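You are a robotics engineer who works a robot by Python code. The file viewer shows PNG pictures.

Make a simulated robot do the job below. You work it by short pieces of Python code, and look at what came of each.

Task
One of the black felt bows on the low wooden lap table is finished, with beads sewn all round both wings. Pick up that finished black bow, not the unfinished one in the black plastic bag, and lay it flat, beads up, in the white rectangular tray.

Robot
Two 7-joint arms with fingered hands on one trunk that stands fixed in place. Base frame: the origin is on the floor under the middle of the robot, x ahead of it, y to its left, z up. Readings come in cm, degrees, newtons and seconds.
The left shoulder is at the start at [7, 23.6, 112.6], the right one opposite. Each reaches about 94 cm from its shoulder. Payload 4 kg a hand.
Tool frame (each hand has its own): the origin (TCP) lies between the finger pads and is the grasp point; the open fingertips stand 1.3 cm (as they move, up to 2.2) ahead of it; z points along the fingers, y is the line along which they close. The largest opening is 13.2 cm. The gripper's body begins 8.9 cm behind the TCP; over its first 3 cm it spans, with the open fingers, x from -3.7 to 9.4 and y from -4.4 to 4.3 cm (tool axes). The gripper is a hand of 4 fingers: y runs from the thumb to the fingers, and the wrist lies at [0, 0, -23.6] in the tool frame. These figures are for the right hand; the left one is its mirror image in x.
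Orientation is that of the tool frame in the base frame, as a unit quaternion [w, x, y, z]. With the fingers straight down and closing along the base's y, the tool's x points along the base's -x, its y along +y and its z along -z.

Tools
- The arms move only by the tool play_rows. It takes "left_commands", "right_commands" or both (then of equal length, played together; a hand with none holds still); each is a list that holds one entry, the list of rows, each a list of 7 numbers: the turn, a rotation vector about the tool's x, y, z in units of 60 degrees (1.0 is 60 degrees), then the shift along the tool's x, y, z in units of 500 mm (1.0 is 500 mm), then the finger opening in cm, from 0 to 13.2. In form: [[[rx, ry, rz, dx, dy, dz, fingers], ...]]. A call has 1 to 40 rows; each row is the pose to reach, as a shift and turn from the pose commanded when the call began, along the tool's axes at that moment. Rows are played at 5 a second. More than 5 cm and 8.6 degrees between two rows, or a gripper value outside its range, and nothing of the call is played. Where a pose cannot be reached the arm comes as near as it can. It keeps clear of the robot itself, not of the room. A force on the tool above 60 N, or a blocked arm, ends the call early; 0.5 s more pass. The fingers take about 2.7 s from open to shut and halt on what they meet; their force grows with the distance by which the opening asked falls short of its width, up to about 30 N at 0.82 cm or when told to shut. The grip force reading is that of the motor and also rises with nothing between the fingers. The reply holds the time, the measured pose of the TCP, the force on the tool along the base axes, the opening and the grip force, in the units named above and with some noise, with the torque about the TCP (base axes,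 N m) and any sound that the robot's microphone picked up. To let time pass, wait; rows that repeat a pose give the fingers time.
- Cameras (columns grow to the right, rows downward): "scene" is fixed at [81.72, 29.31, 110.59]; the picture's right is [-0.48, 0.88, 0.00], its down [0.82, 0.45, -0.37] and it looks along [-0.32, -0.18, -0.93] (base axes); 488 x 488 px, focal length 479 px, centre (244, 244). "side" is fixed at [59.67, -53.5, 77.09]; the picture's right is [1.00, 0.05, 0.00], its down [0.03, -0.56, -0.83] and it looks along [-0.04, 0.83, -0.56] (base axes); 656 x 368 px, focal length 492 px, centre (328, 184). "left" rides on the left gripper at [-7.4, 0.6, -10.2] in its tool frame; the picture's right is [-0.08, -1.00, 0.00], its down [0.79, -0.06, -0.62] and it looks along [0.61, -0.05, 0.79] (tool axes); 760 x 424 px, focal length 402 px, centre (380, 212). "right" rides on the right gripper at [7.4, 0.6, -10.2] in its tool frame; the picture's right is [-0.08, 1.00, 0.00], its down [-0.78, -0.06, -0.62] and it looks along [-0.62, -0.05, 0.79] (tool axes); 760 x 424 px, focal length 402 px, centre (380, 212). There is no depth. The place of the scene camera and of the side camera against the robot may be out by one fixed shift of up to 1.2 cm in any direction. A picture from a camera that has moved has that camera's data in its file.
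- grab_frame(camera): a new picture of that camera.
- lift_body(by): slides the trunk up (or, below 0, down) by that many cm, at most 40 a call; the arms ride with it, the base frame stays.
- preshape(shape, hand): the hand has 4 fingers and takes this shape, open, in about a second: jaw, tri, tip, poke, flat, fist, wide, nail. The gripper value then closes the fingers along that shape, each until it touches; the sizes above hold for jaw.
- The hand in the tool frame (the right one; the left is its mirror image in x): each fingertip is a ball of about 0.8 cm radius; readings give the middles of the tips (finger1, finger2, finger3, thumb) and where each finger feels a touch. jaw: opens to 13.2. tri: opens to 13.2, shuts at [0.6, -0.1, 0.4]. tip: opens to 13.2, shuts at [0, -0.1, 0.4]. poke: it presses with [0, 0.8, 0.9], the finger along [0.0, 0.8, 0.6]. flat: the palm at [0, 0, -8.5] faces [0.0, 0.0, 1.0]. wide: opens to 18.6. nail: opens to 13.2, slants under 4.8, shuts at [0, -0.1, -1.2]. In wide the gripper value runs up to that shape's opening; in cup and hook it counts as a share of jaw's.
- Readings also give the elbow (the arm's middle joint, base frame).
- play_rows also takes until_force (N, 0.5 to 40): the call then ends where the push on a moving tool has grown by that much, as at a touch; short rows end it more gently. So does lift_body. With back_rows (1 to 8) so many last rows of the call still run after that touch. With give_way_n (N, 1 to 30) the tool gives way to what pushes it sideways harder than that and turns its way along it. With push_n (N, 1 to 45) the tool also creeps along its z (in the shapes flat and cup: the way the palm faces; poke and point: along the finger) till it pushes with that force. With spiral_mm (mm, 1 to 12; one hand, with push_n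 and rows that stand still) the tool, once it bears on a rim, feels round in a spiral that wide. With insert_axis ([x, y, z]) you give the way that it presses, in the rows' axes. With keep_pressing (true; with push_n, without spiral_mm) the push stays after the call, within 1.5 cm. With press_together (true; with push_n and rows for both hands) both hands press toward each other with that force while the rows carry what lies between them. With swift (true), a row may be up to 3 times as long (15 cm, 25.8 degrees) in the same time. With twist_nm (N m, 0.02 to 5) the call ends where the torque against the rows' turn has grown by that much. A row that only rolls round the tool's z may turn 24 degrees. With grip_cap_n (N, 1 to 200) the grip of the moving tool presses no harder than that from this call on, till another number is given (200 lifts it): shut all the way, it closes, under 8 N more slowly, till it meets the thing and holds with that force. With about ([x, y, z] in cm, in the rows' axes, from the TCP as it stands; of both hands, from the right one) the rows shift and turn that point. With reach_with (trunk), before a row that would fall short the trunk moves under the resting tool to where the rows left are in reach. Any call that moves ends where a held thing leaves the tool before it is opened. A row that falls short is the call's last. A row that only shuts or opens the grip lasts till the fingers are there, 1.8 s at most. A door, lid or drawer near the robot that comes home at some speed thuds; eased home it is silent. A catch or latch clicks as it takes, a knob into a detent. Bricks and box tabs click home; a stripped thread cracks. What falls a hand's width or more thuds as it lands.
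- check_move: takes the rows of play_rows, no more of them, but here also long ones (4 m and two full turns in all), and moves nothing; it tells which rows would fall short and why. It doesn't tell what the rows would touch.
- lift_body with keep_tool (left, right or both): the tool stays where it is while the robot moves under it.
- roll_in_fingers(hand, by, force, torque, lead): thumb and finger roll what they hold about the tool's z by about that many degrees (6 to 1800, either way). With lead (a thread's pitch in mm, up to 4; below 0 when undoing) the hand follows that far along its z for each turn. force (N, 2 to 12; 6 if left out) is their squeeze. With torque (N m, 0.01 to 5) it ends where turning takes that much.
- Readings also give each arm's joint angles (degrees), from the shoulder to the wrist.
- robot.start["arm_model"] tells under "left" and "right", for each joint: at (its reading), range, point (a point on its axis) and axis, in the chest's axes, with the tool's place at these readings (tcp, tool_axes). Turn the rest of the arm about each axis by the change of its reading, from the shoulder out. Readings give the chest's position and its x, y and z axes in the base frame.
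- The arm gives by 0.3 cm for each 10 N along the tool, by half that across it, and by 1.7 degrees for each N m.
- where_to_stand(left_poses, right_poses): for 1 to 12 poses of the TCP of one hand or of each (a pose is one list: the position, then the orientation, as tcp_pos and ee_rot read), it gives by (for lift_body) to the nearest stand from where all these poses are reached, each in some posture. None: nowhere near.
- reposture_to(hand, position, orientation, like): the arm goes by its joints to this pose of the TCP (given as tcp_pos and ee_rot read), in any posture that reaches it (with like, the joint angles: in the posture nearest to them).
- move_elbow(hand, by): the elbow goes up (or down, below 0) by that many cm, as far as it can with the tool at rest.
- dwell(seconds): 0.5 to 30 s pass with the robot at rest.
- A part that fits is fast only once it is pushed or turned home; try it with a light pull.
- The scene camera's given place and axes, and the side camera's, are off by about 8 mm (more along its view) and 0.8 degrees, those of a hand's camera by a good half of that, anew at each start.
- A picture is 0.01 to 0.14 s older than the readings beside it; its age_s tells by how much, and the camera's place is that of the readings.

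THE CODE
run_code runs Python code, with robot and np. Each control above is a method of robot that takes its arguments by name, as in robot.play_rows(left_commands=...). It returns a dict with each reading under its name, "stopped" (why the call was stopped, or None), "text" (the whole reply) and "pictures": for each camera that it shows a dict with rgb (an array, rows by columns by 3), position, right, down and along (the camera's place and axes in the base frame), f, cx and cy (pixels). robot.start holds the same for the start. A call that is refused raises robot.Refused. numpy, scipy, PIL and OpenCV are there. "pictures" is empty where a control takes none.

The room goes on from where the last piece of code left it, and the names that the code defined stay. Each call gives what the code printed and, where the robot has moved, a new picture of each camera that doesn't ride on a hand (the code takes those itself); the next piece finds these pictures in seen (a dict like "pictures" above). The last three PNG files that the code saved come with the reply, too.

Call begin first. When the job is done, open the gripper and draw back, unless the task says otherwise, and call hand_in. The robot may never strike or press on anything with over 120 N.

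Request:
begin()

```text
The code runs in /workdir/runs/start0.
time: 0.0
left_tcp_pos: [41.69, 30.16, 50.09]
left_ee_rot: [-0.001, 0.0, 1.0, 0.0]
left_ft_force: [0.7, 1.2, -0.1]
left_wrist_torque: [-0.03, 0.0, -0.02]
left_gripper_width: 13.18
left_grip_force: 0.2
left_shape: jaw
left_fingertips: [[-2.33, 7.47, 0.5], [-0.02, 7.41, 0.49], [2.32, 7.48, 0.5], [0.01, -7.55, 0.33]]
left_joint angles: [-5.4, -1.1, 6.6, 94.2, 21.1, -88.6, 62.3]
left_elbow: [7.14, 23.11, 77.85]
right_tcp_pos: [39.03, -12.61, 50.33]
right_ee_rot: [-0.001, 0.0, 1.0, 0.0]
right_ft_force: [-0.1, 0.1, 0.6]
right_wrist_torque: [0.01, -0.03, -0.01]
right_gripper_width: 13.2
right_grip_force: 0.0
right_shape: jaw
right_fingertips: [[2.29, 7.44, 0.56], [0.01, 7.42, 0.45], [-2.28, 7.45, 0.54], [-0.03, -7.5, 0.4]]
right_joint angles: [18.6, 21.4, -42.9, 86.8, -83.7, -61.8, 32.3]
right_elbow: [19.54, -34.7, 82.12]
trunk travel left (down, up): [-60.5, 33.5]
chest position: [0.34, -0.09, 112.59]
chest axes: [[1.0, 0.0002, -0.0023], [-0.0002, 1.0, 0.0], [0.0023, 0.0, 1.0]]
at 0 s; pictures: scene, side
```

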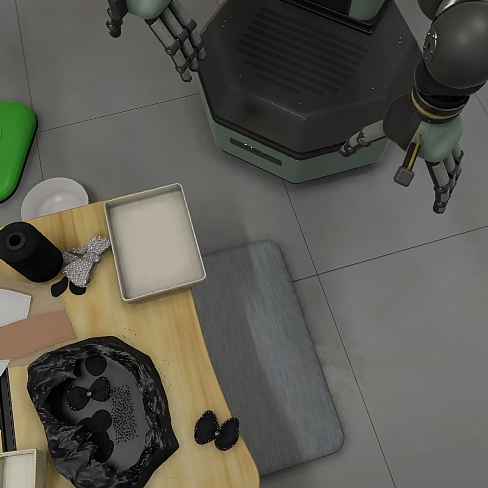

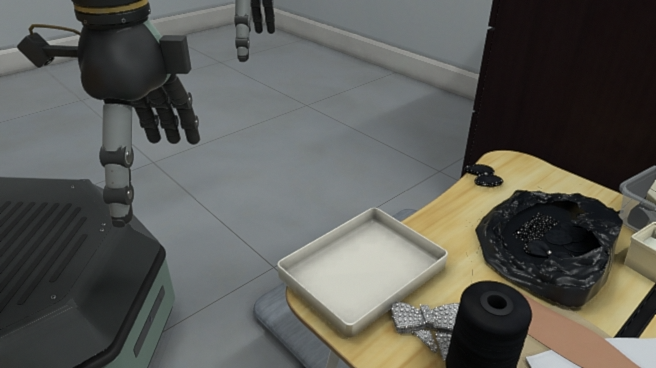

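```python
from PIL import Image
import json
print(robot.start.keys())
P=robot.start['pictures']
for k,v in P.items():
    print(k,{a:b for a,b in v.items() if a!='rgb'})
def save(rgb,name,box=None,s=1):
    im=Image.fromarray(np.asarray(rgb).astype(np.uint8))
    if box: im=im.crop(box)
    if s!=1: im=im.resize((int(im.width*s),int(im.height*s)),Image.BICUBIC)
    im.save(name)
save(P['scene']['rgb'],'a.png',(0,160,300,488),3)
save(P['side']['rgb'],'b.png',(256,120,656,368),2.5)
r=robot.grab_frame(camera='left')
print(r.keys())
save(r['pictures']['left']['rgb'],'c.png')
print(robot.start['arm_model'])
```

```text
dict_keys(['stopped', 'text', 'time', 'left_tcp_pos', 'left_ee_rot', 'left_ft_force', 'left_wrist_torque', 'left_gripper_width', 'left_grip_force', 'left_shape', 'left_fingertips', 'left_joint angles', 'left_elbow', 'right_tcp_pos', 'right_ee_rot', 'right_ft_force', 'right_wrist_torque', 'right_gripper_width', 'right_grip_force', 'right_shape', 'right_fingertips', 'right_joint angles', 'right_elbow', 'trunk travel left (down, up)', 'chest position', 'chest axes', 'pictures', 'arm_model'])
scene {'position': array([ 81.72,  29.31, 110.59]), 'right': array([-0.4813,  0.8766,  0.    ]), 'down': array([ 0.8151,  0.4476, -0.3679]), 'along': array([-0.3224, -0.1771, -0.9299]), 'f': 478.8, 'cx': 244.0, 'cy': 244.0, 'age_s': 0.054}
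right {'position': array([ 31.68, -11.88,  60.4 ]), 'right': array([ 0.078 ,  0.9969, -0.0017]), 'down': array([ 0.7855, -0.0604,  0.6158]), 'along': array([ 0.6139, -0.0494, -0.7879]), 'f': 402.2, 'cx': 380.0, 'cy': 212.0, 'age_s': 0.051}
left {'position': array([49.06, 30.75, 60.2 ]), 'right': array([ 0.0791, -0.9969, -0.0011]), 'down': array([-0.7847, -0.0629,  0.6167]), 'along': array([-0.6148, -0.0479, -0.7872]), 'f': 402.2, 'cx': 380.0, 'cy': 212.0, 'age_s': 0.034}
side {'position': array([ 59.67, -53.5 ,  77.09]), 'right': array([0.9988, 0.0495, 0.    ]), 'down': array([ 0.0277, -0.5591, -0.8286]), 'along': array([-0.041 ,  0.8276, -0.5598]), 'f': 492.3, 'cx': 328.0, 'cy': 184.0, 'age_s': 0.051}
dict_keys(['stopped', 'text', 'taken', 'pictures'])
{'left': {'at': [-5.36, -1.14, 6.61, 94.21, 21.07, -88.59, 62.25], 'range': [[-66.0, 170.0], [-23.0, 147.0], [-147.0, 147.0], [2.0, 144.0], [-84.0, 84.0], [-115.0, 115.0], [-172.0, 172.0]], 'point': [[6.74, 16.22, 0.04], [6.74, 23.55, 0.04], [5.8, 23.34, -10.33], [6.69, 23.22, -34.83], [34.45, 26.44, -38.52], [41.39, 30.1, -38.69], [41.41, 30.1, -44.18]], 'axis': [[0.0, -1.0, 0.0], [0.9958, 0.0, -0.0911], [0.0911, 0.0199, 0.9956], [0.1165, -0.9931, 0.0092], [0.0183, 0.0114, 0.9998], [0.4657, -0.8849, 0.0016], [-0.0035, 0.0, 1.0]], 'slides': [False, False, False, False, False, False, False], 'tcp': [41.47, 30.1, -62.32], 'tool_axes': [[-1.0, -0.0002, -0.0035], [-0.0002, 1.0, 0.0], [0.0035, 0.0, -1.0]]}, 'right': {'at': [18.6, 21.4, -42.92, 86.83, -83.73, -61.81, 32.33], 'range': [[-66.0, 170.0], [-23.0, 147.0], [-147.0, 147.0], [2.0, 144.0], [-84.0, 84.0], [-115.0, 115.0], [-172.0, 172.0]], 'point': [[6.74, -16.23, 0.04], [6.74, -23.55, 0.04], [9.86, -27.35, -9.15], [19.55, -34.23, -30.59], [42.45, -18.31, -34.72], [38.77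, -12.47, -38.44], [38.79, -12.47, -43.94]], 'axis': [[0.0, -1.0, 0.0], [-0.9471, 0.0, -0.321], [0.2989, -0.3648, -0.8818], [0.5592, -0.6818, 0.4716], [0.2557, -0.3992, -0.8805], [0.845, 0.5348, 0.0029], [0.0035, -0.0001, -1.0]], 'slides': [False, False, False, False, False, False, False], 'tcp': [38.85, -12.47, -62.08], 'tool_axes': [[-1.0, -0.0001, -0.0035], [-0.0001, 1.0, -0.0001], [0.0035, -0.0001, -1.0]]}}
at 0 s; pictures: a.png, b.png, c.png
```

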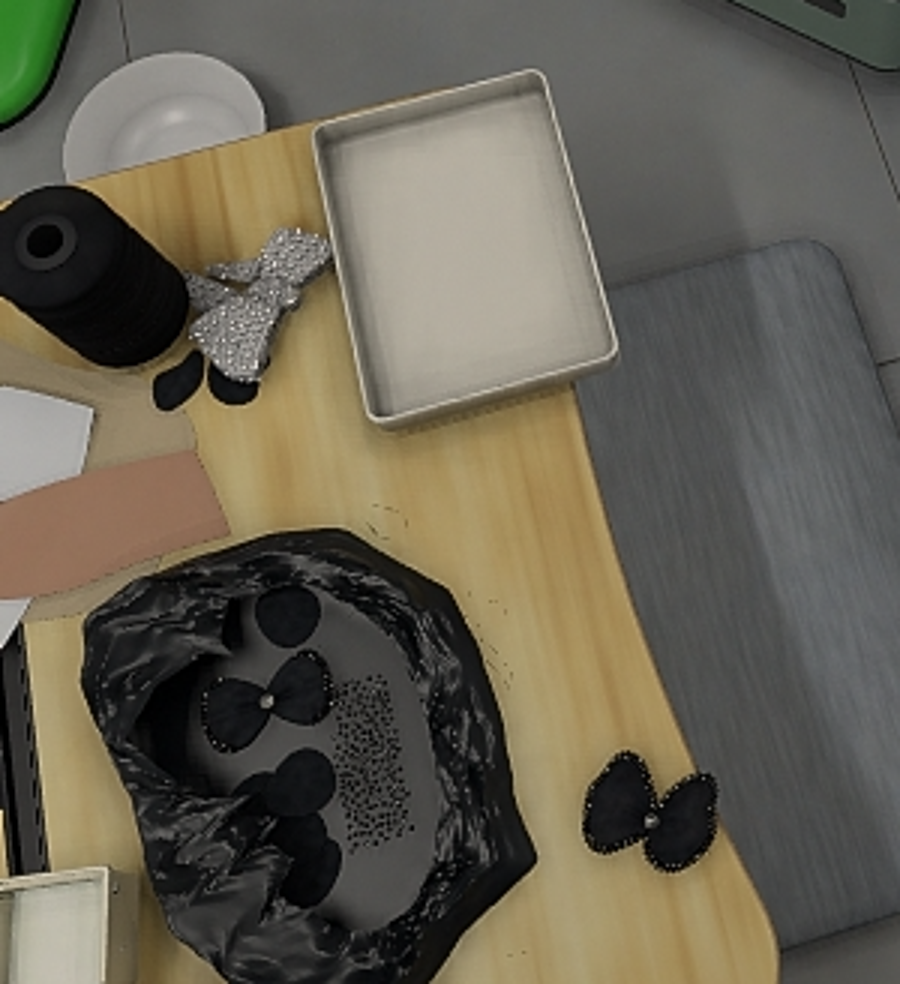

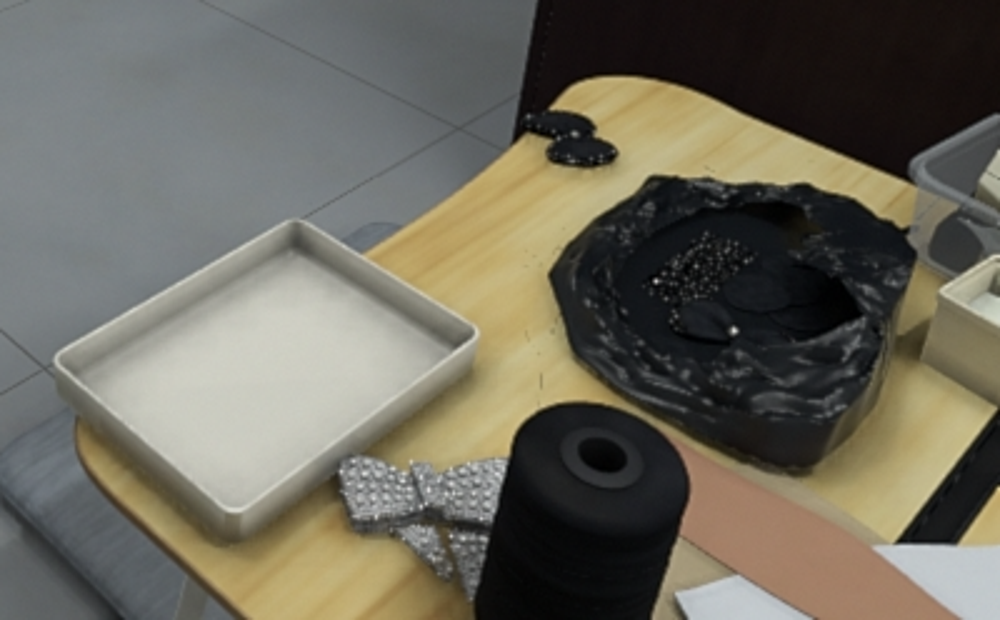

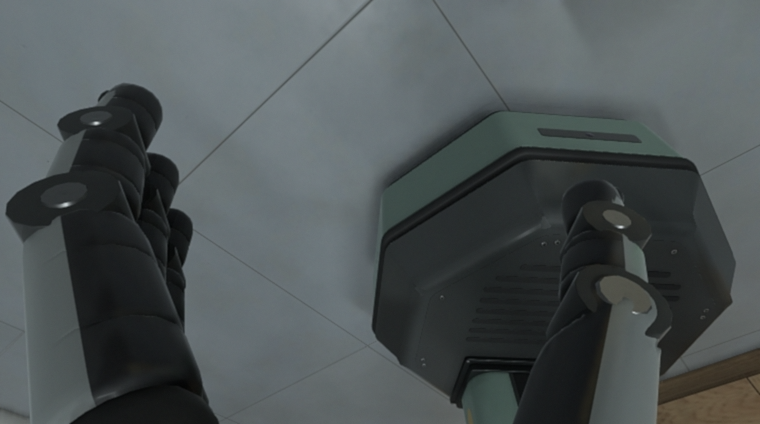

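```python
def ray(c,u,v):
    d=np.array(c['along'])+np.array(c['right'])*(u-c['cx'])/c['f']+np.array(c['down'])*(v-c['cy'])/c['f']
    return np.array(c['position'],float),d/np.linalg.norm(d)
def tri(obs):
    A=np.zeros((3,3));b=np.zeros(3);R=[]
    for c,u,v in obs:
        o,d=ray(c,u,v);M=np.eye(3)-np.outer(d,d);A+=M;b+=M@o;R.append((o,M))
    p=np.linalg.solve(A,b)
    return p,[round(float(np.linalg.norm(M@(p-o))),2) for o,M in R]
def onz(c,u,v,z):
    o,d=ray(c,u,v);return o+d*(z-o[2])/d[2]
def proj(c,p):
    q=np.array(p)-c['position'];z=q@c['along']
    return c['cx']+c['f']*(q@c['right'])/z,c['cy']+c['f']*(q@c['down'])/z
np.set_printoptions(precision=2,suppress=True)
S=P['scene'];D=P['side']
sa=lambda x,y:(S,x/3,160+y/3)
sb=lambda x,y:(D,256+x/2.5,120+y/2.5)
for n,a,b in [('bow',(650,821),(573,135)),('bagbow',(266,702),(734,331)),('t1',(540,72),(55,360)),('t2',(617,358),(296,220)),('t3',(378,422),(479,333)),('t4',(314,128),(233,512)),('cone',(45,240),(602,455))]:
    print(n,*tri([sa(*a),sb(*b)]))
save(P['scene']['rgb'],'a.png',(180,395,260,465),10)
save(P['side']['rgb'],'b.png',(445,145,535,205),10)
save(P['right']['rgb'],'c.png')
```

```text
bow [84.53 25.25 27.16] [0.67, 0.67]
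bagbow [89.41  3.48 27.36] [0.63, 0.63]
t1 [49.44 -2.88 29.4 ] [0.76, 0.76]
t2 [63.38 10.99 29.23] [0.67, 0.67]
t3 [73.49  0.65 29.17] [0.78, 0.78]
t4 [ 59.6  -13.27  29.52] [0.69, 0.69]
cone [ 74.63 -17.44  38.74] [0.63, 0.63]
at 0 s; pictures: a.png, b.png, c.png
```

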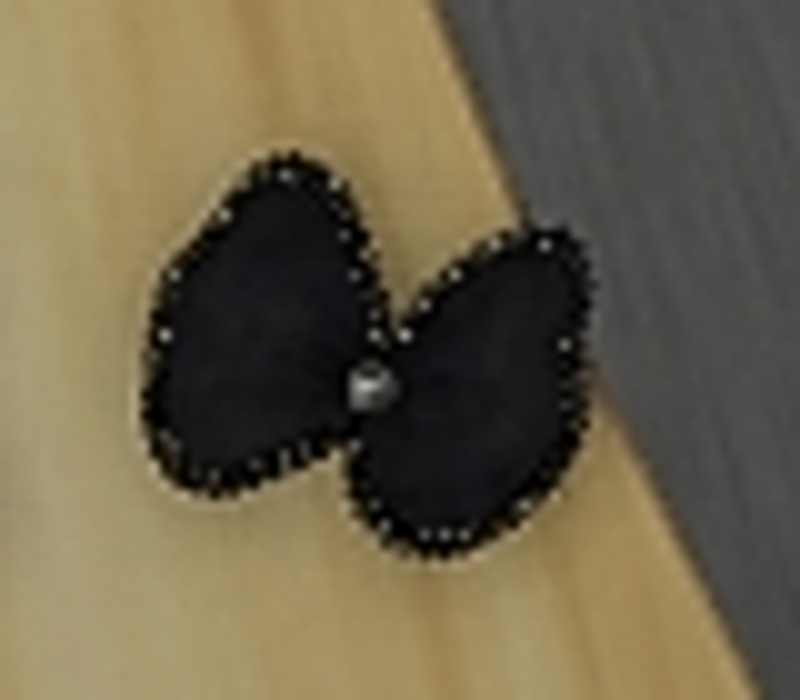

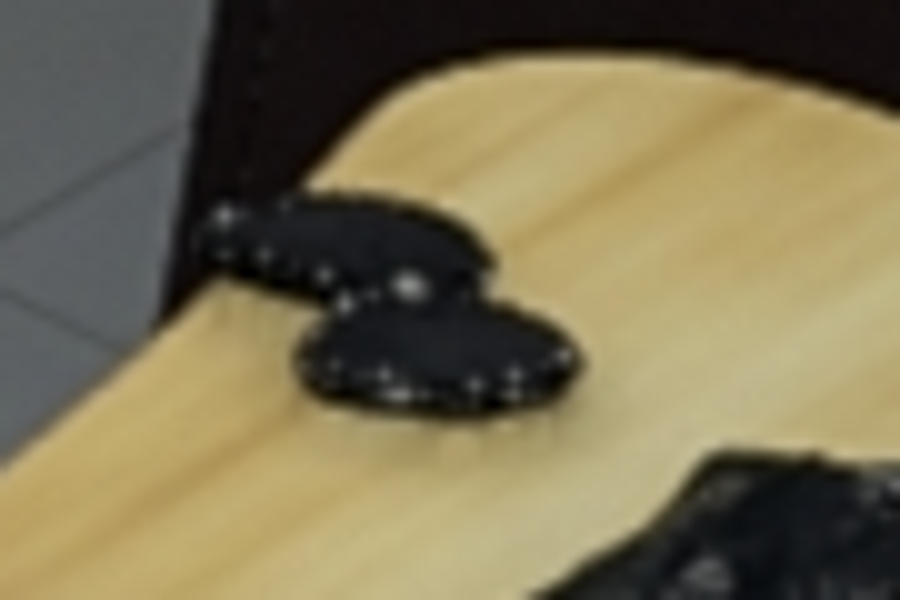

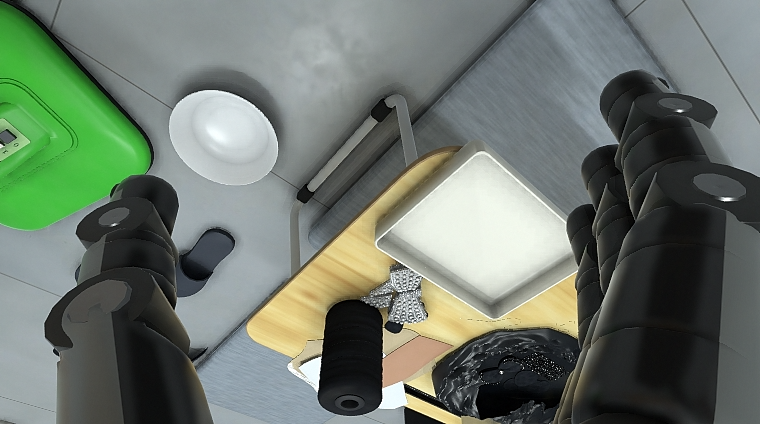

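```python
from scipy.spatial.transform import Rotation as Rot
def q2R(q): return Rot.from_quat([q[1],q[2],q[3],q[0]])
def R2q(R):
    x,y,z,w=R.as_quat();return [float(w),float(x),float(y),float(z)]
R0=Rot.from_matrix(np.diag([-1,1,-1.]))
def ori(tilt=0,yaw=0,roll=0):
    # roll about tool z, then tilt (fingers toward +x), then yaw about base z
    return Rot.from_euler('z',yaw,degrees=True)*Rot.from_euler('y',-tilt,degrees=True)*R0*Rot.from_euler('z',roll,degrees=True)
print(ori(30).as_matrix())
for t in [0,10,15,20,25,30,35,45,60]:
    r=robot.where_to_stand(left_poses=[[84.5,25.3,26.8]+R2q(ori(t))])
    print(t,r['text'])
for uv in [(215,150),(290,182),(375,165)]:
    print('base',onz(S,*uv,0))
for uv in [(463,180),(490,0)]:
    print(ray(D,*uv))
for uv in [(190,290),(210,350),(232,410),(258,470),(259,485),(104,201),(22,222)]:
    print('edge',onz(S,*uv,26))
```

```text
[[-0.87  0.    0.5 ]
 [ 0.    1.    0.  ]
 [-0.5   0.   -0.87]]
0 by: None
10 by: None
15 by: None
20 by: None
25 by: None
30 by: -60.0
35 by: -60.0
45 by: -60.0
60 by: -60.0
base [ 23.27 -11.7   -0.  ]
base [22.28 10.4   0.  ]
base [ 6.83 27.9   0.  ]
(array([ 59.67, -53.5 ,  77.09]), array([ 0.22,  0.82, -0.53]))
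(array([ 59.67, -53.5 ,  77.09]), array([ 0.25,  0.94, -0.22]))
edge [65.09  8.89 26.  ]
edge [72.71 17.58 26.  ]
edge [79.5 25.8 26. ]
edge [85.42 33.89 26.  ]
edge [87.24 35.05 26.  ]
edge [ 57.68 -15.36  26.  ]
edge [ 69.06 -26.66  26.  ]
at 0 s; pictures: scene, side
```

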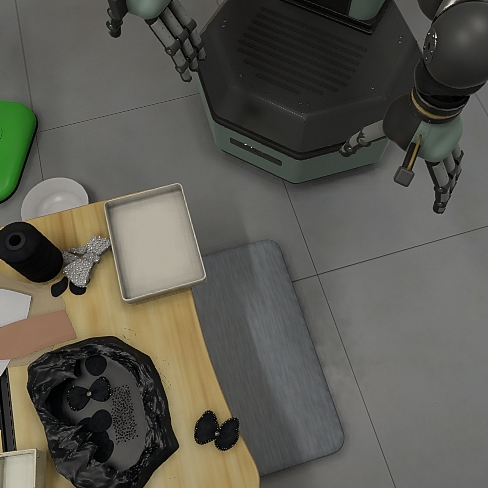

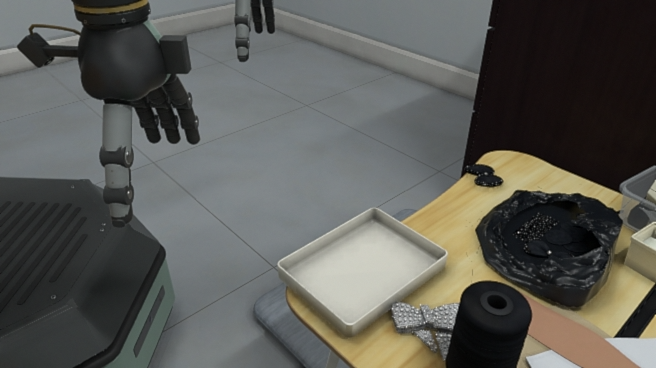

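```python
AM=robot.start['arm_model']
from scipy.optimize import least_squares
def fk(hand,q,cz):
    m=AM[hand];R=Rot.identity();t=np.zeros(3);pts=[]
    for i in range(7):
        p=np.array(m['point'][i]);a=np.array(m['axis'][i]);a=a/np.linalg.norm(a)
        pts.append(R.apply(p)+t)
        Ri=Rot.from_rotvec(a*np.radians(q[i]-m['at'][i]))
        t=t+R.apply(p-Ri.apply(p));R=R*Ri
    c=np.array([0.34,-0.09,cz])
    return R.apply(m['tcp'])+t+c,R*Rot.from_matrix(np.array(m['tool_axes']).T),np.array(pts)+c
def ik(hand,p,R,cz,q0,w=0.002):
    rg=np.array(AM[hand]['range'])
    def f(q):
        a,b,_=fk(hand,q,cz)
        return np.r_[a-p,(b*R.inv()).as_rotvec()*30,w*(q-q0)]
    s=least_squares(f,np.clip(q0,rg[:,0]+2,rg[:,1]-2),bounds=(rg[:,0]+1,rg[:,1]-1),max_nfev=60)
    return s.x,np.linalg.norm(s.fun[:6])
qL=np.array(AM['left']['at']);qR=np.array(AM['right']['at'])
print(fk('left',qL,112.59)[0])
q=qL.copy()
for t in [45,40,35,30,28,25]:
    q,e=ik('left',np.array([84.5,25.3,26.5]),ori(t),53,np.array([60,10,0,40,0,-50,60.]))
    print(t,q,round(e,2),fk('left',q,53)[2][3])
for t,yaw in [(35,0),(35,-20),(35,-35),(35,-45),(45,-30)]:
    q,e=ik('left',np.array([61.5,-1,27]),ori(t,yaw),53,np.array([60,10,0,40,0,-50,60.]))
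    print('tray',t,yaw,q,round(e,2),fk('left',q,53)[2][3])
q=qR.copy()
for cz in [112.6,100,90,80,70,60,53]:
    q,e=ik('right',np.array([39,-12.6,50.3]),ori(0),cz,q)
    print('R',cz,q,round(e,2),fk('right',q,cz)[2][3])
```

```text
[41.81 30.01 50.27]
45 [ 46.03  -4.37   6.41  69.24  12.82 -69.44  71.62] 0.0 [34.24 21.17 31.29]
40 [ 49.68  -3.2    4.82  64.69  14.3  -73.74  72.03] 0.0 [35.6  21.79 33.05]
35 [ 53.7   -2.24   3.52  59.14  15.1  -77.41  72.62] 0.0 [36.95 22.3  35.09]
30 [ 58.21  -1.52   2.58  52.32  15.38 -80.26  73.27] 0.0 [38.29 22.68 37.5 ]
28 [ 60.22  -1.3    2.32  49.12  15.36 -81.1   73.55] 0.0 [38.81 22.8  38.6 ]
25 [ 63.54  -1.03   2.06  43.6   15.15 -81.96  74.02] 0.0 [39.6  22.95 40.46]
tray 35 0 [  38.44    3.65  -47.59  104.23   20.31 -104.83  117.8 ] 0.0 [30.45 23.36 27.15]
tray 35 -20 [ 27.51  -5.13 -30.36 107.65  14.74 -99.99  88.59] 0.0 [25.47 18.78 23.79]
tray 35 -35 [  23.36  -16.1   -16.02  107.27    7.66 -100.72   66.8 ] 0.0 [23.06 13.   23.87]
tray 35 -45 [  23.94  -22.     -8.4   105.52    7.05 -103.27   51.35] 0.0 [22.99 10.02 25.07]
tray 45 -30 [ 15.98 -14.83 -17.97 113.24   8.06 -88.93  69.98] 0.0 [19.21 13.64 21.86]
R 112.6 [ 18.85  21.83 -43.86  86.75 -83.   -61.16  32.35] 0.0 [ 19.97 -34.53  82.12]
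R 100 [ 61.35  33.31 -89.83 109.94 -83.   -27.63  74.89] 0.0 [ 34.1  -40.09  85.36]
R 90 [ 82.34  33.8  -97.98 122.27 -83.   -11.79  88.2 ] 0.0 [ 37.35 -40.38  85.6 ]
R 80 [ 99.84  34.32 -97.99 129.14 -83.     4.9   94.56] 0.0 [ 37.14 -40.65  84.88]
R 70 [116.19  34.89 -96.12 129.84 -83.    22.29  95.18] 0.0 [ 34.37 -40.95  83.16]
R 60 [133.36  33.9  -98.35 124.27 -83.    38.79  90.13] 0.0 [ 29.56 -40.44  80.74]
R 53 [ 146.5    30.9  -104.56  116.99  -83.     49.83   82.83] 0.0 [ 24.99 -38.87  78.8 ]
at 0 s; pictures: none, as the robot has not moved
```

```python
last=robot.start
def pose(hand,r=None):
    r=r or last
    return np.array(r[hand+'_tcp_pos'],float),q2R(r[hand+'_ee_rot'])
def mkrows(hand,targets,grip,step=3.5,astep=6.0,hold=0):
    p0,Ra=pose(hand);rows=[];pp,Rp=p0,Ra
    for p1,R1 in targets:
        p1=np.array(p1,float);rv=(Rp.inv()*R1).as_rotvec()
        n=max(1,int(np.ceil(max(np.linalg.norm(p1-pp)/step,np.degrees(np.linalg.norm(rv))/astep))))
        for i in range(1,n+1):
            s=i/n;p=pp+(p1-pp)*s;R=Rp*Rot.from_rotvec(rv*s)
            rows.append([float(x) for x in np.r_[np.degrees((Ra.inv()*R).as_rotvec())/60,Ra.inv().apply(p-p0)/50,grip]])
        pp,Rp=p1,R1
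    rows+= [rows[-1]]*hold
    return rows
def show(r,hand='left'):
    global last
    last=r
    print('stopped:',r['stopped'],'t',r['time'])
    for k in ['tcp_pos','ee_rot','ft_force','wrist_torque','gripper_width','grip_force','fingertips','joint angles','elbow']:
        print(' ',k,r.get(hand+'_'+k))
    print('  chest',r['chest position'])
    for l in r['text'].split('\n'):
        if not (l.startswith(('left_','right_','time','trunk travel','chest'))) or 'touch' in l: print('  >',l)
def move(hand,targets,grip,step=3.5,astep=6.0,hold=0,**kw):
    rows=mkrows(hand,targets,grip,step,astep,hold)
    r=robot.play_rows(**{hand+'_commands':[rows]},**kw);show(r,hand);return r
def check(hand,targets,grip=13.2):
    r=robot.check_move(**{hand+'_commands':[mkrows(hand,targets,grip)]});print(r['text']);return r
check('right',[([45,-36,70],ori(30,-10)),([52,-42,103],ori(70,-15))])
check('left',[([55,30,70],ori(25)),([65,28,100],ori(45))])
```

```text
right hand would fall short: row 16, 17, 18, 19 (row 16: joint 4 at its end (1 is at the shoulder); short by 3.6 cm and 4.0 degrees; the last pose is in reach with the trunk moved by 5.0 cm; with reach_with the robot looks for a place from which the rows are in reach)
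right fingertips at the last pose, as now bent (base frame): [[53.5, -34.6, 100.8], [54.3, -34.8, 102.9], [55.0, -35.0, 105.1], [50.3, -49.2, 102.9]]
every row is in reach
left fingertips at the last pose, as now bent (base frame): [[66.8, 35.3, 101.4], [65.2, 35.3, 99.7], [63.6, 35.3, 98.1], [65.1, 20.3, 99.8]]
at 0 s; pictures: scene, side
```

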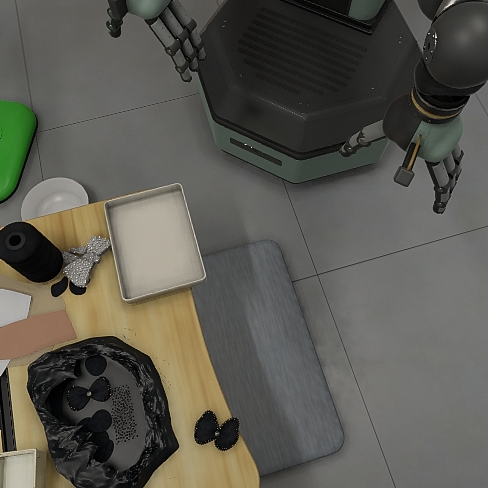

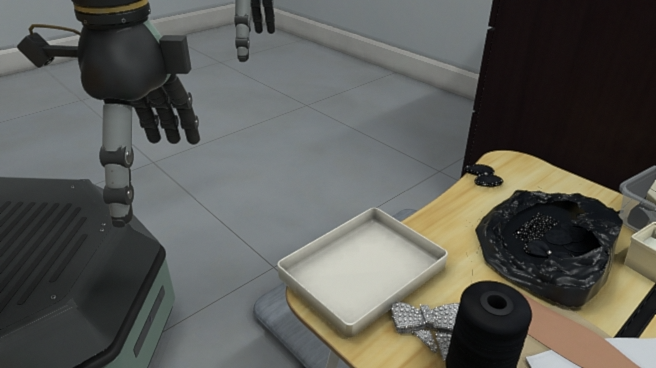

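```python
check('right',[([46,-36,74],ori(25,-10))])
check('left',[([60,28,74],ori(35))])
move('right',[([46,-36,74],ori(25,-10))],13.2)
move('left',[([60,28,74],ori(35))],13.2)
def cam(n,name=None,**kw):
    c=robot.grab_frame(camera=n)['pictures'][n]
    if name: save(c['rgb'],name,**kw)
    return c
cl=cam('left','a.png');cr=cam('right','b.png')
```

```text
every row is in reach
right fingertips at the last pose, as now bent (base frame): [[45.4, -28.2, 72.6], [47.4, -28.6, 73.6], [49.5, -29.0, 74.6], [44.8, -43.3, 73.7]]
every row is in reach
left fingertips at the last pose, as now bent (base frame): [[62.1, 35.3, 75.0], [60.2, 35.3, 73.7], [58.3, 35.3, 72.3], [60.1, 20.3, 73.7]]
stopped: None t 3.2
  tcp_pos [45.86, -35.77, 74.13]
  ee_rot [0.217, 0.084, 0.972, -0.019]
  ft_force [-0.7, -0.6, 0.4]
  wrist_torque [-0.02, 0.0, 0.01]
  gripper_width 13.2
  grip_force 0.0
  fingertips [[2.29, 7.44, 0.56], [0.01, 7.42, 0.45], [-2.28, 7.45, 0.54], [-0.03, -7.5, 0.4]]
  joint angles [47.1, 76.0, -62.5, 128.6, -68.6, -37.5, 51.9]
  elbow [15.93, -56.43, 106.26]
  chest [0.19, -0.1, 112.69]
  > right joints allow a turn about the tool's z of: [120.0, -220.0]
stopped: None t 6.0
  tcp_pos [59.94, 28.06, 73.98]
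  ee_rot [0.3, 0.001, 0.954, -0.003]
  ft_force [0.2, 0.8, -0.1]
  wrist_torque [0.0, -0.01, 0.03]
  gripper_width 13.18
  grip_force 0.0
  fingertips [[-2.33, 7.47, 0.5], [-0.02, 7.41, 0.49], [2.32, 7.48, 0.5], [0.01, -7.55, 0.33]]
  joint angles [7.8, -5.8, 6.4, 113.0, 22.0, -85.0, 59.9]
  elbow [15.0, 20.47, 78.85]
  chest [0.23, -0.12, 112.69]
  > left joints allow a turn about the tool's z of: [330.0, -150.0]
at 6 s; pictures: scene, side, a.png, b.png
```

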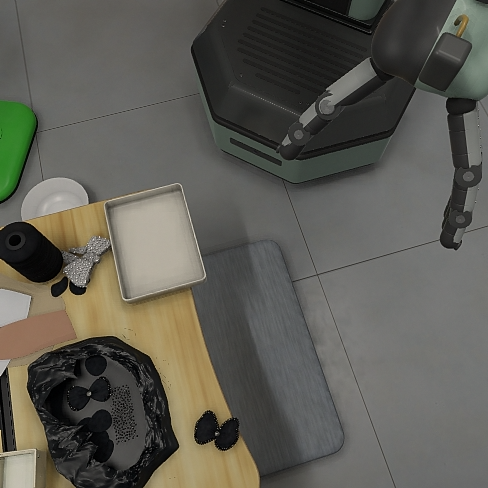

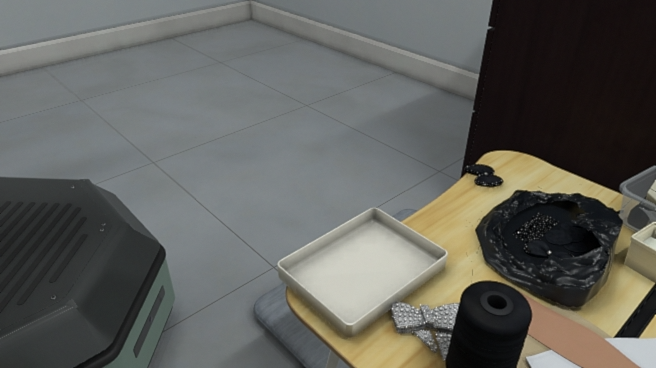

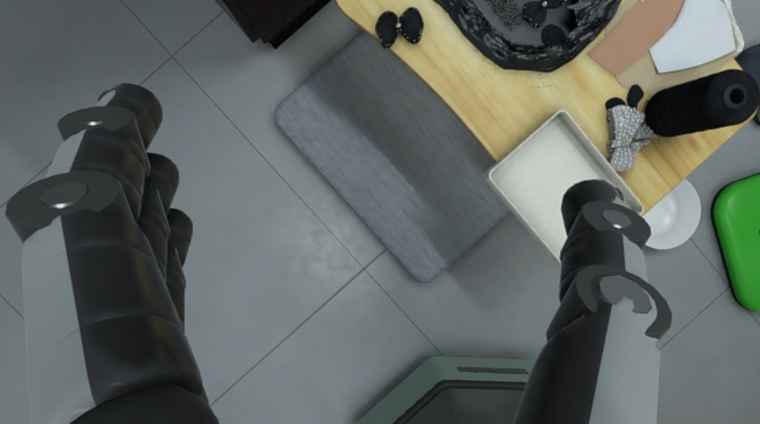

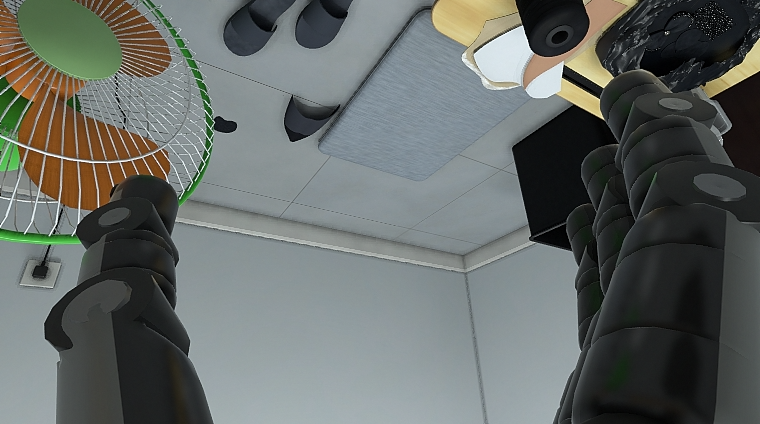

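```python
cr1=cr
print({k:v for k,v in cr1.items() if k!='rgb'})
move('right',[([44,-26,72],ori(25,-10))],13.2)
cr2=cam('right','b.png')
print({k:v for k,v in cr2.items() if k!='rgb'})
for uv in [(38,120),(10,200),(0,100)]: print(onz(S,*uv,4))
for uv in [(265,45),(232,18),(330,3)]: print('cab',onz(cl,*uv,0))
```

```text
{'position': array([ 34.91, -33.21,  80.14]), 'right': array([0.24, 0.97, 0.03]), 'down': array([ 0.43, -0.14,  0.89]), 'along': array([ 0.87, -0.2 , -0.45]), 'f': 402.2, 'cx': 380.0, 'cy': 212.0, 'age_s': 0.018}
stopped: None t 7.1
  tcp_pos [44.05, -25.78, 71.98]
  ee_rot [0.217, 0.086, 0.972, -0.019]
  ft_force [-0.8, 0.1, -0.7]
  wrist_torque [0.03, 0.0, 0.0]
  gripper_width 13.2
  grip_force 0.0
  fingertips [[2.29, 7.44, 0.56], [0.01, 7.42, 0.45], [-2.28, 7.45, 0.54], [-0.03, -7.5, 0.4]]
  joint angles [60.3, 58.1, -80.5, 132.2, -83.7, -47.1, 79.8]
  elbow [25.71, -51.14, 102.85]
  chest [0.3, -0.07, 112.62]
  > right joints allow a turn about the tool's z of: [90.0, -250.0]
{'position': array([ 33.16, -23.16,  78.18]), 'right': array([0.24, 0.97, 0.03]), 'down': array([ 0.43, -0.14,  0.89]), 'along': array([ 0.87, -0.2 , -0.45]), 'f': 402.2, 'cx': 380.0, 'cy': 212.0, 'age_s': 0.039}
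[ 40.03 -56.28   4.  ]
[ 62.44 -47.61   4.  ]
[ 39.79 -69.37   4.  ]
cab [88.89 50.37  0.  ]
cab [93.8  57.35  0.  ]
cab [98.54 37.44  0.  ]
at 7 s; pictures: scene, side, b.png
```

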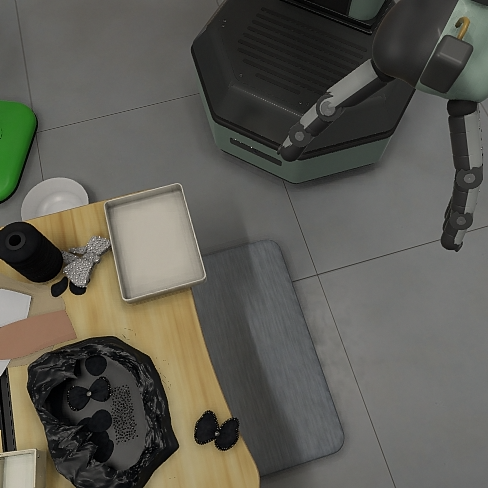

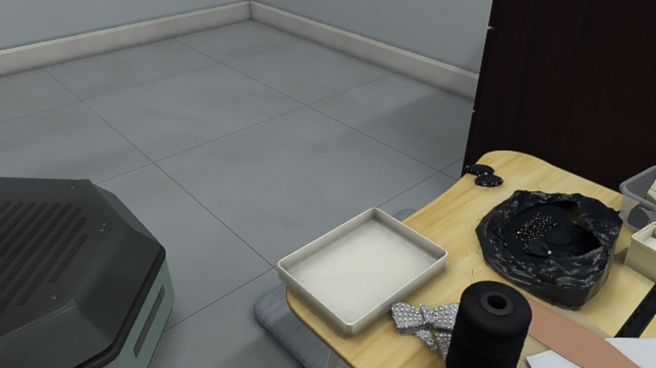

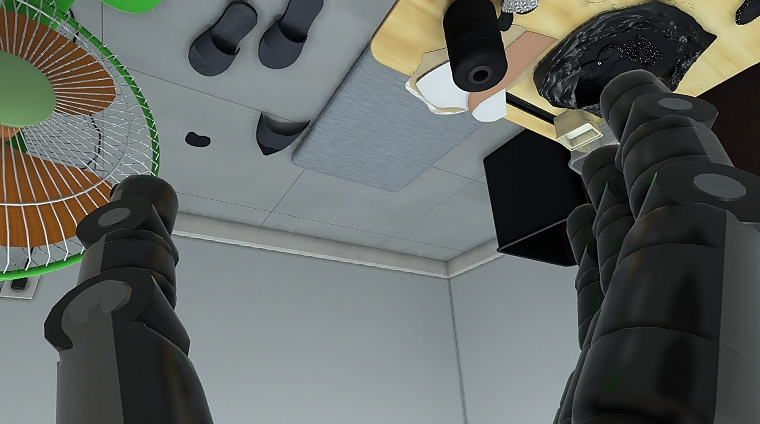

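```python
print('hub',tri([(cr1,70,36),(cr2,8,88)]))
print('hub edge',tri([(cr1,123,58),(cr2,57,102)]))
print('rim',tri([(cr1,213,135),(cr2,159,160)]))
print('rim top',tri([(cr1,60,241),(cr2,10,276)]))
hub=tri([(cr1,70,36),(cr2,8,88)])[0]
# model: right arm when lowering with tool kept
q=np.array(last['right_joint angles'])
for tgt,t,yaw in [([44,-22,72],25,0),([40,-20,60],25,0)]:
  q=np.array(last['right_joint angles'])
  for cz in [112.6,100,90,80,70,60,53]:
    q,e=ik('right',np.array(tgt),ori(t,yaw),cz,q)
    pts=fk('right',q,cz)[2]
    print('R',cz,q,round(e,2),pts[3],pts[5])
```

```text
hub (array([ 55.14, -69.14,  45.21]), [0.22, 0.22])
hub edge (array([ 58.67, -66.46,  45.04]), [0.03, 0.03])
rim (array([ 76.08, -68.17,  41.66]), [0.35, 0.35])
rim top (array([ 69.41, -80.55,  60.51]), [0.4, 0.4])
R 112.6 [ 59.88  55.05 -80.51 131.89 -80.83 -46.75  70.15] 0.0 [ 26.77 -50.34 101.87] [ 34.01 -22.    93.43]
R 100 [ 101.8    53.77 -101.03  143.    -83.    -21.82   88.65] 0.05 [ 29.72 -49.84 104.21] [ 34.07 -22.    93.42]
R 90 [ 123.6    53.44 -101.86  143.    -83.     -0.15   88.99] 0.51 [ 26.7  -49.71 102.36] [ 34.64 -21.96  93.58]
R 80 [ 142.95   52.08 -103.85  138.18  -83.     17.7    85.12] 0.0 [ 21.95 -49.17  98.58] [ 34.01 -22.    93.43]
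R 70 [ 160.17   46.55 -111.08  126.09  -83.     31.97   75.78] 0.0 [ 16.91 -46.84  94.15] [ 34.01 -22.    93.43]
R 60 [ 169.     37.91 -117.97  110.01  -83.     41.41   64.71] 2.31 [ 14.01 -42.79  88.35] [ 35.23 -21.67  92.03]
R 53 [ 169.     33.08 -119.5    98.03  -83.     44.44   57.84] 6.24 [ 14.37 -40.31  82.8 ] [ 37.17 -21.76  89.57]
R 112.6 [  52.68   53.41 -100.14  122.42  -41.57  -59.76   43.86] 0.0 [ 25.22 -49.69  98.19] [ 30.01 -20.    81.43]
R 100 [  75.39   49.08 -100.94  138.98  -82.18  -47.71   89.09] 0.0 [ 31.21 -47.87  93.2 ] [ 30.01 -20.01  81.43]
R 90 [  99.92   46.62 -104.55  143.    -83.    -23.87   96.13] 2.66 [ 32.88 -46.8   93.81] [ 33.11 -19.43  81.12]
R 80 [ 120.83   47.37 -101.23  143.    -83.      1.2    95.06] 3.67 [ 29.51 -47.11  92.78] [ 34.47 -19.25  82.34]
R 70 [140.53  49.12 -99.15 143.   -83.    20.13  93.65] 1.55 [ 23.36 -47.87  89.12] [ 31.78 -19.72  82.27]
R 60 [ 158.58   47.46 -103.53  135.1   -83.     34.09   86.24] 0.0 [ 17.1  -47.17  83.75] [ 30.01 -20.    81.43]
R 53 [ 169.     42.34 -110.64  124.16  -83.     41.83   77.23] 0.53 [ 13.38 -44.86  79.99] [ 30.25 -19.88  81.09]
at 7 s; pictures: none, as the robot has not moved
```

```python
r=robot.lift_body(by=-24);show(r,'left');show(r,'right')
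r=robot.lift_body(by=-17,keep_tool='both');show(r,'left');show(r,'right')
cl1=cam('left','a.png')
```

```text
stopped: None t 10.6
  tcp_pos [60.01, 28.0, 49.94]
  ee_rot [0.3, 0.0, 0.954, -0.003]
  ft_force [-0.7, -0.1, -0.2]
  wrist_torque [0.0, 0.01, 0.01]
  gripper_width 13.18
  grip_force 0.1
  fingertips [[-2.33, 7.47, 0.5], [-0.02, 7.41, 0.49], [2.32, 7.48, 0.5], [0.01, -7.55, 0.33]]
  joint angles [7.7, -5.9, 7.4, 113.0, 17.3, -85.0, 63.6]
  elbow [14.83, 20.38, 55.0]
  chest [0.31, -0.04, 88.77]
stopped: None t 10.6
  tcp_pos [43.86, -25.7, 48.09]
  ee_rot [0.216, 0.086, 0.972, -0.019]
  ft_force [-0.7, -0.3, -0.4]
  wrist_torque [-0.01, 0.0, 0.02]
  gripper_width 13.2
  grip_force 0.1
  fingertips [[2.29, 7.44, 0.56], [0.01, 7.42, 0.45], [-2.28, 7.45, 0.54], [-0.03, -7.5, 0.4]]
  joint angles [60.8, 58.3, -81.1, 132.0, -83.0, -47.0, 79.3]
  elbow [25.57, -51.3, 79.0]
  chest [0.31, -0.04, 88.77]
stopped: None t 13.6
  tcp_pos [59.99, 28.01, 49.93]
  ee_rot [0.3, 0.0, 0.954, -0.001]
  ft_force [0.5, 0.5, -0.8]
  wrist_torque [-0.01, -0.01, 0.01]
  gripper_width 13.18
  grip_force 0.1
  fingertips [[-2.33, 7.47, 0.5], [-0.02, 7.41, 0.49], [2.32, 7.48, 0.5], [0.01, -7.55, 0.33]]
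  joint angles [20.6, 6.8, -0.9, 121.4, 21.6, -107.8, 72.0]
  elbow [22.21, 27.57, 43.67]
  chest [0.16, 0.04, 74.54]
  > right hand out of reach, approached as far as the arm can: row 1
stopped: None t 13.6
  tcp_pos [43.84, -25.68, 48.12]
  ee_rot [0.216, 0.086, 0.972, -0.019]
  ft_force [0.7, -0.6, -1.5]
  wrist_torque [-0.02, 0.0, 0.03]
  gripper_width 13.2
  grip_force 0.1
  fingertips [[2.29, 7.44, 0.56], [0.01, 7.42, 0.45], [-2.28, 7.45, 0.54], [-0.03, -7.5, 0.4]]
  joint angles [110.4, 56.9, -106.8, 144.1, -84.0, -18.3, 96.4]
  elbow [27.57, -50.92, 81.44]
  chest [0.16, 0.04, 74.54]
  > right hand out of reach, approached as far as the arm can: row 1
at 14 s; pictures: scene, side, a.png
```

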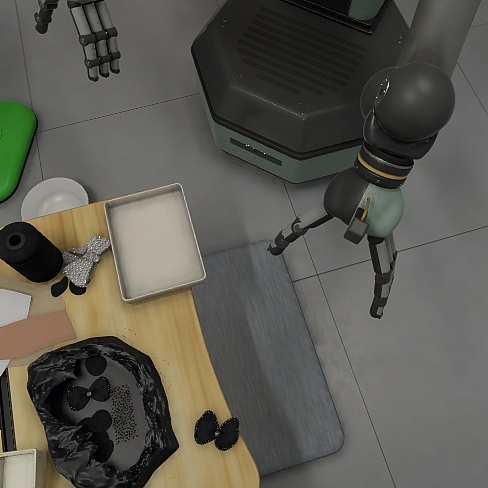

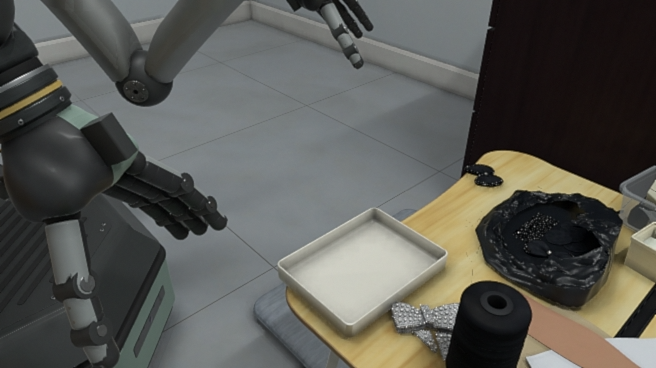

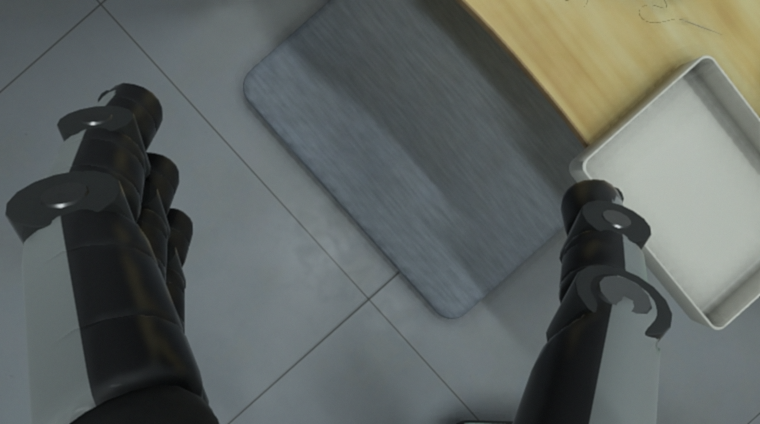

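```python
TR=[([48,-27,52],ori(25,-10)),([49,-27,68],ori(35,-10))]
TL=[([72,27,52],ori(40)),([78,26,64],ori(45))]
a=check('right',TR);b=check('left',TL)
if 'every row' in a['text'] and 'every row' in b['text']:
    move('right',TR,13.2);move('left',TL,13.2)
cl2=cam('left','a.png')
```

```text
every row is in reach
right fingertips at the last pose, as now bent (base frame): [[48.8, -19.6, 66.2], [50.7, -20.0, 67.5], [52.6, -20.3, 68.9], [48.1, -34.6, 67.6]]
every row is in reach
left fingertips at the last pose, as now bent (base frame): [[80.0, 33.4, 65.4], [78.3, 33.4, 63.8], [76.7, 33.4, 62.2], [78.3, 18.4, 63.9]]
stopped: None t 15.4
  tcp_pos [49.12, -27.21, 67.97]
  ee_rot [0.297, 0.081, 0.951, -0.022]
  ft_force [-0.4, 0.2, -0.5]
  wrist_torque [-0.02, -0.01, -0.04]
  gripper_width 13.2
  grip_force 0.0
  fingertips [[2.29, 7.44, 0.56], [0.01, 7.42, 0.45], [-2.28, 7.45, 0.54], [-0.03, -7.5, 0.4]]
  joint angles [152.5, 53.2, -118.8, 135.1, -79.7, 6.5, 86.3]
  elbow [18.86, -49.82, 93.83]
  chest [0.25, -0.03, 74.31]
  > right joints allow a turn about the tool's z of: [80.0, -260.0]
stopped: None t 17.3
  tcp_pos [77.91, 25.85, 63.8]
  ee_rot [0.383, 0.001, 0.924, 0.002]
  ft_force [-0.6, 0.0, -0.4]
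  wrist_torque [0.02, -0.04, 0.03]
  gripper_width 13.18
  grip_force 0.0
  fingertips [[-2.33, 7.47, 0.5], [-0.02, 7.41, 0.49], [2.32, 7.48, 0.5], [0.01, -7.55, 0.33]]
  joint angles [51.6, 1.9, -2.6, 89.3, 20.8, -96.0, 71.4]
  elbow [35.96, 24.77, 55.12]
  chest [0.3, -0.05, 74.31]
  > left joints allow a turn about the tool's z of: [320.0, -150.0]
at 17 s; pictures: scene, side, a.png
```

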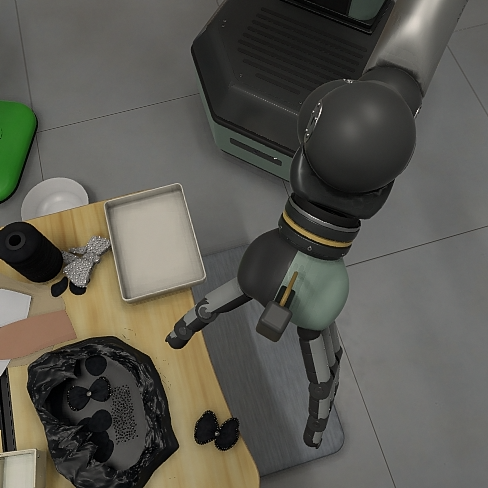

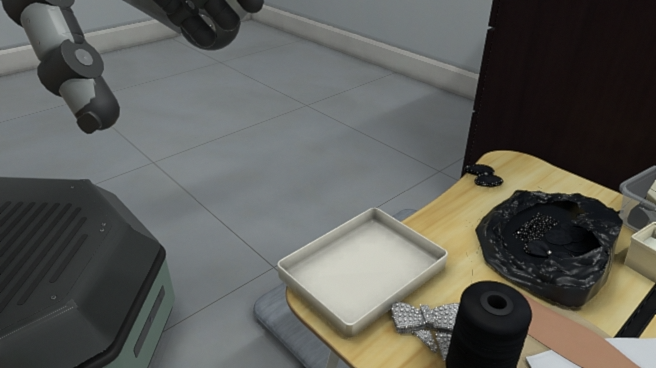

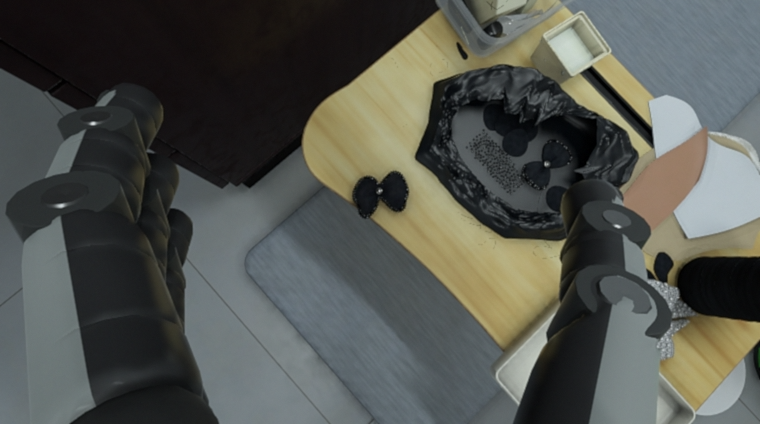

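```python
r=robot.lift_body(by=-19);show(r,'left');print(r['right_tcp_pos'],r['right_elbow'])
cl3=cam('left','a.png')
print({k:v for k,v in cl3.items() if k!='rgb'})
u,v=proj(cl3,[84.5,25.3,27]);print(u,v)
save(cl3['rgb'],'b.png',(int(u-80),int(v-70),int(u+80),int(v+70)),6)
```

```text
stopped: None t 20.2
  tcp_pos [77.8, 25.94, 44.84]
  ee_rot [0.384, 0.001, 0.923, 0.001]
  ft_force [0.8, -0.1, 0.1]
  wrist_torque [0.01, 0.0, 0.01]
  gripper_width 13.18
  grip_force 0.0
  fingertips [[-2.33, 7.47, 0.5], [-0.02, 7.41, 0.49], [2.32, 7.48, 0.5], [0.01, -7.55, 0.33]]
  joint angles [51.1, 1.8, -2.2, 89.6, 20.2, -95.6, 71.8]
  elbow [35.76, 24.57, 35.96]
  chest [0.25, 0.0, 55.55]
[49.13, -27.11, 49.02] [18.94, -50.02, 75.12]
{'position': array([75.86, 26.55, 57.27]), 'right': array([ 0.05, -1.  ,  0.05]), 'down': array([-0.99, -0.06, -0.12]), 'along': array([ 0.13, -0.04, -0.99]), 'f': 402.2, 'cx': 380.0, 'cy': 212.0, 'age_s': 0.023}
381.6890874804943 151.23939857796216
at 20 s; pictures: scene, side, a.png, b.png
```

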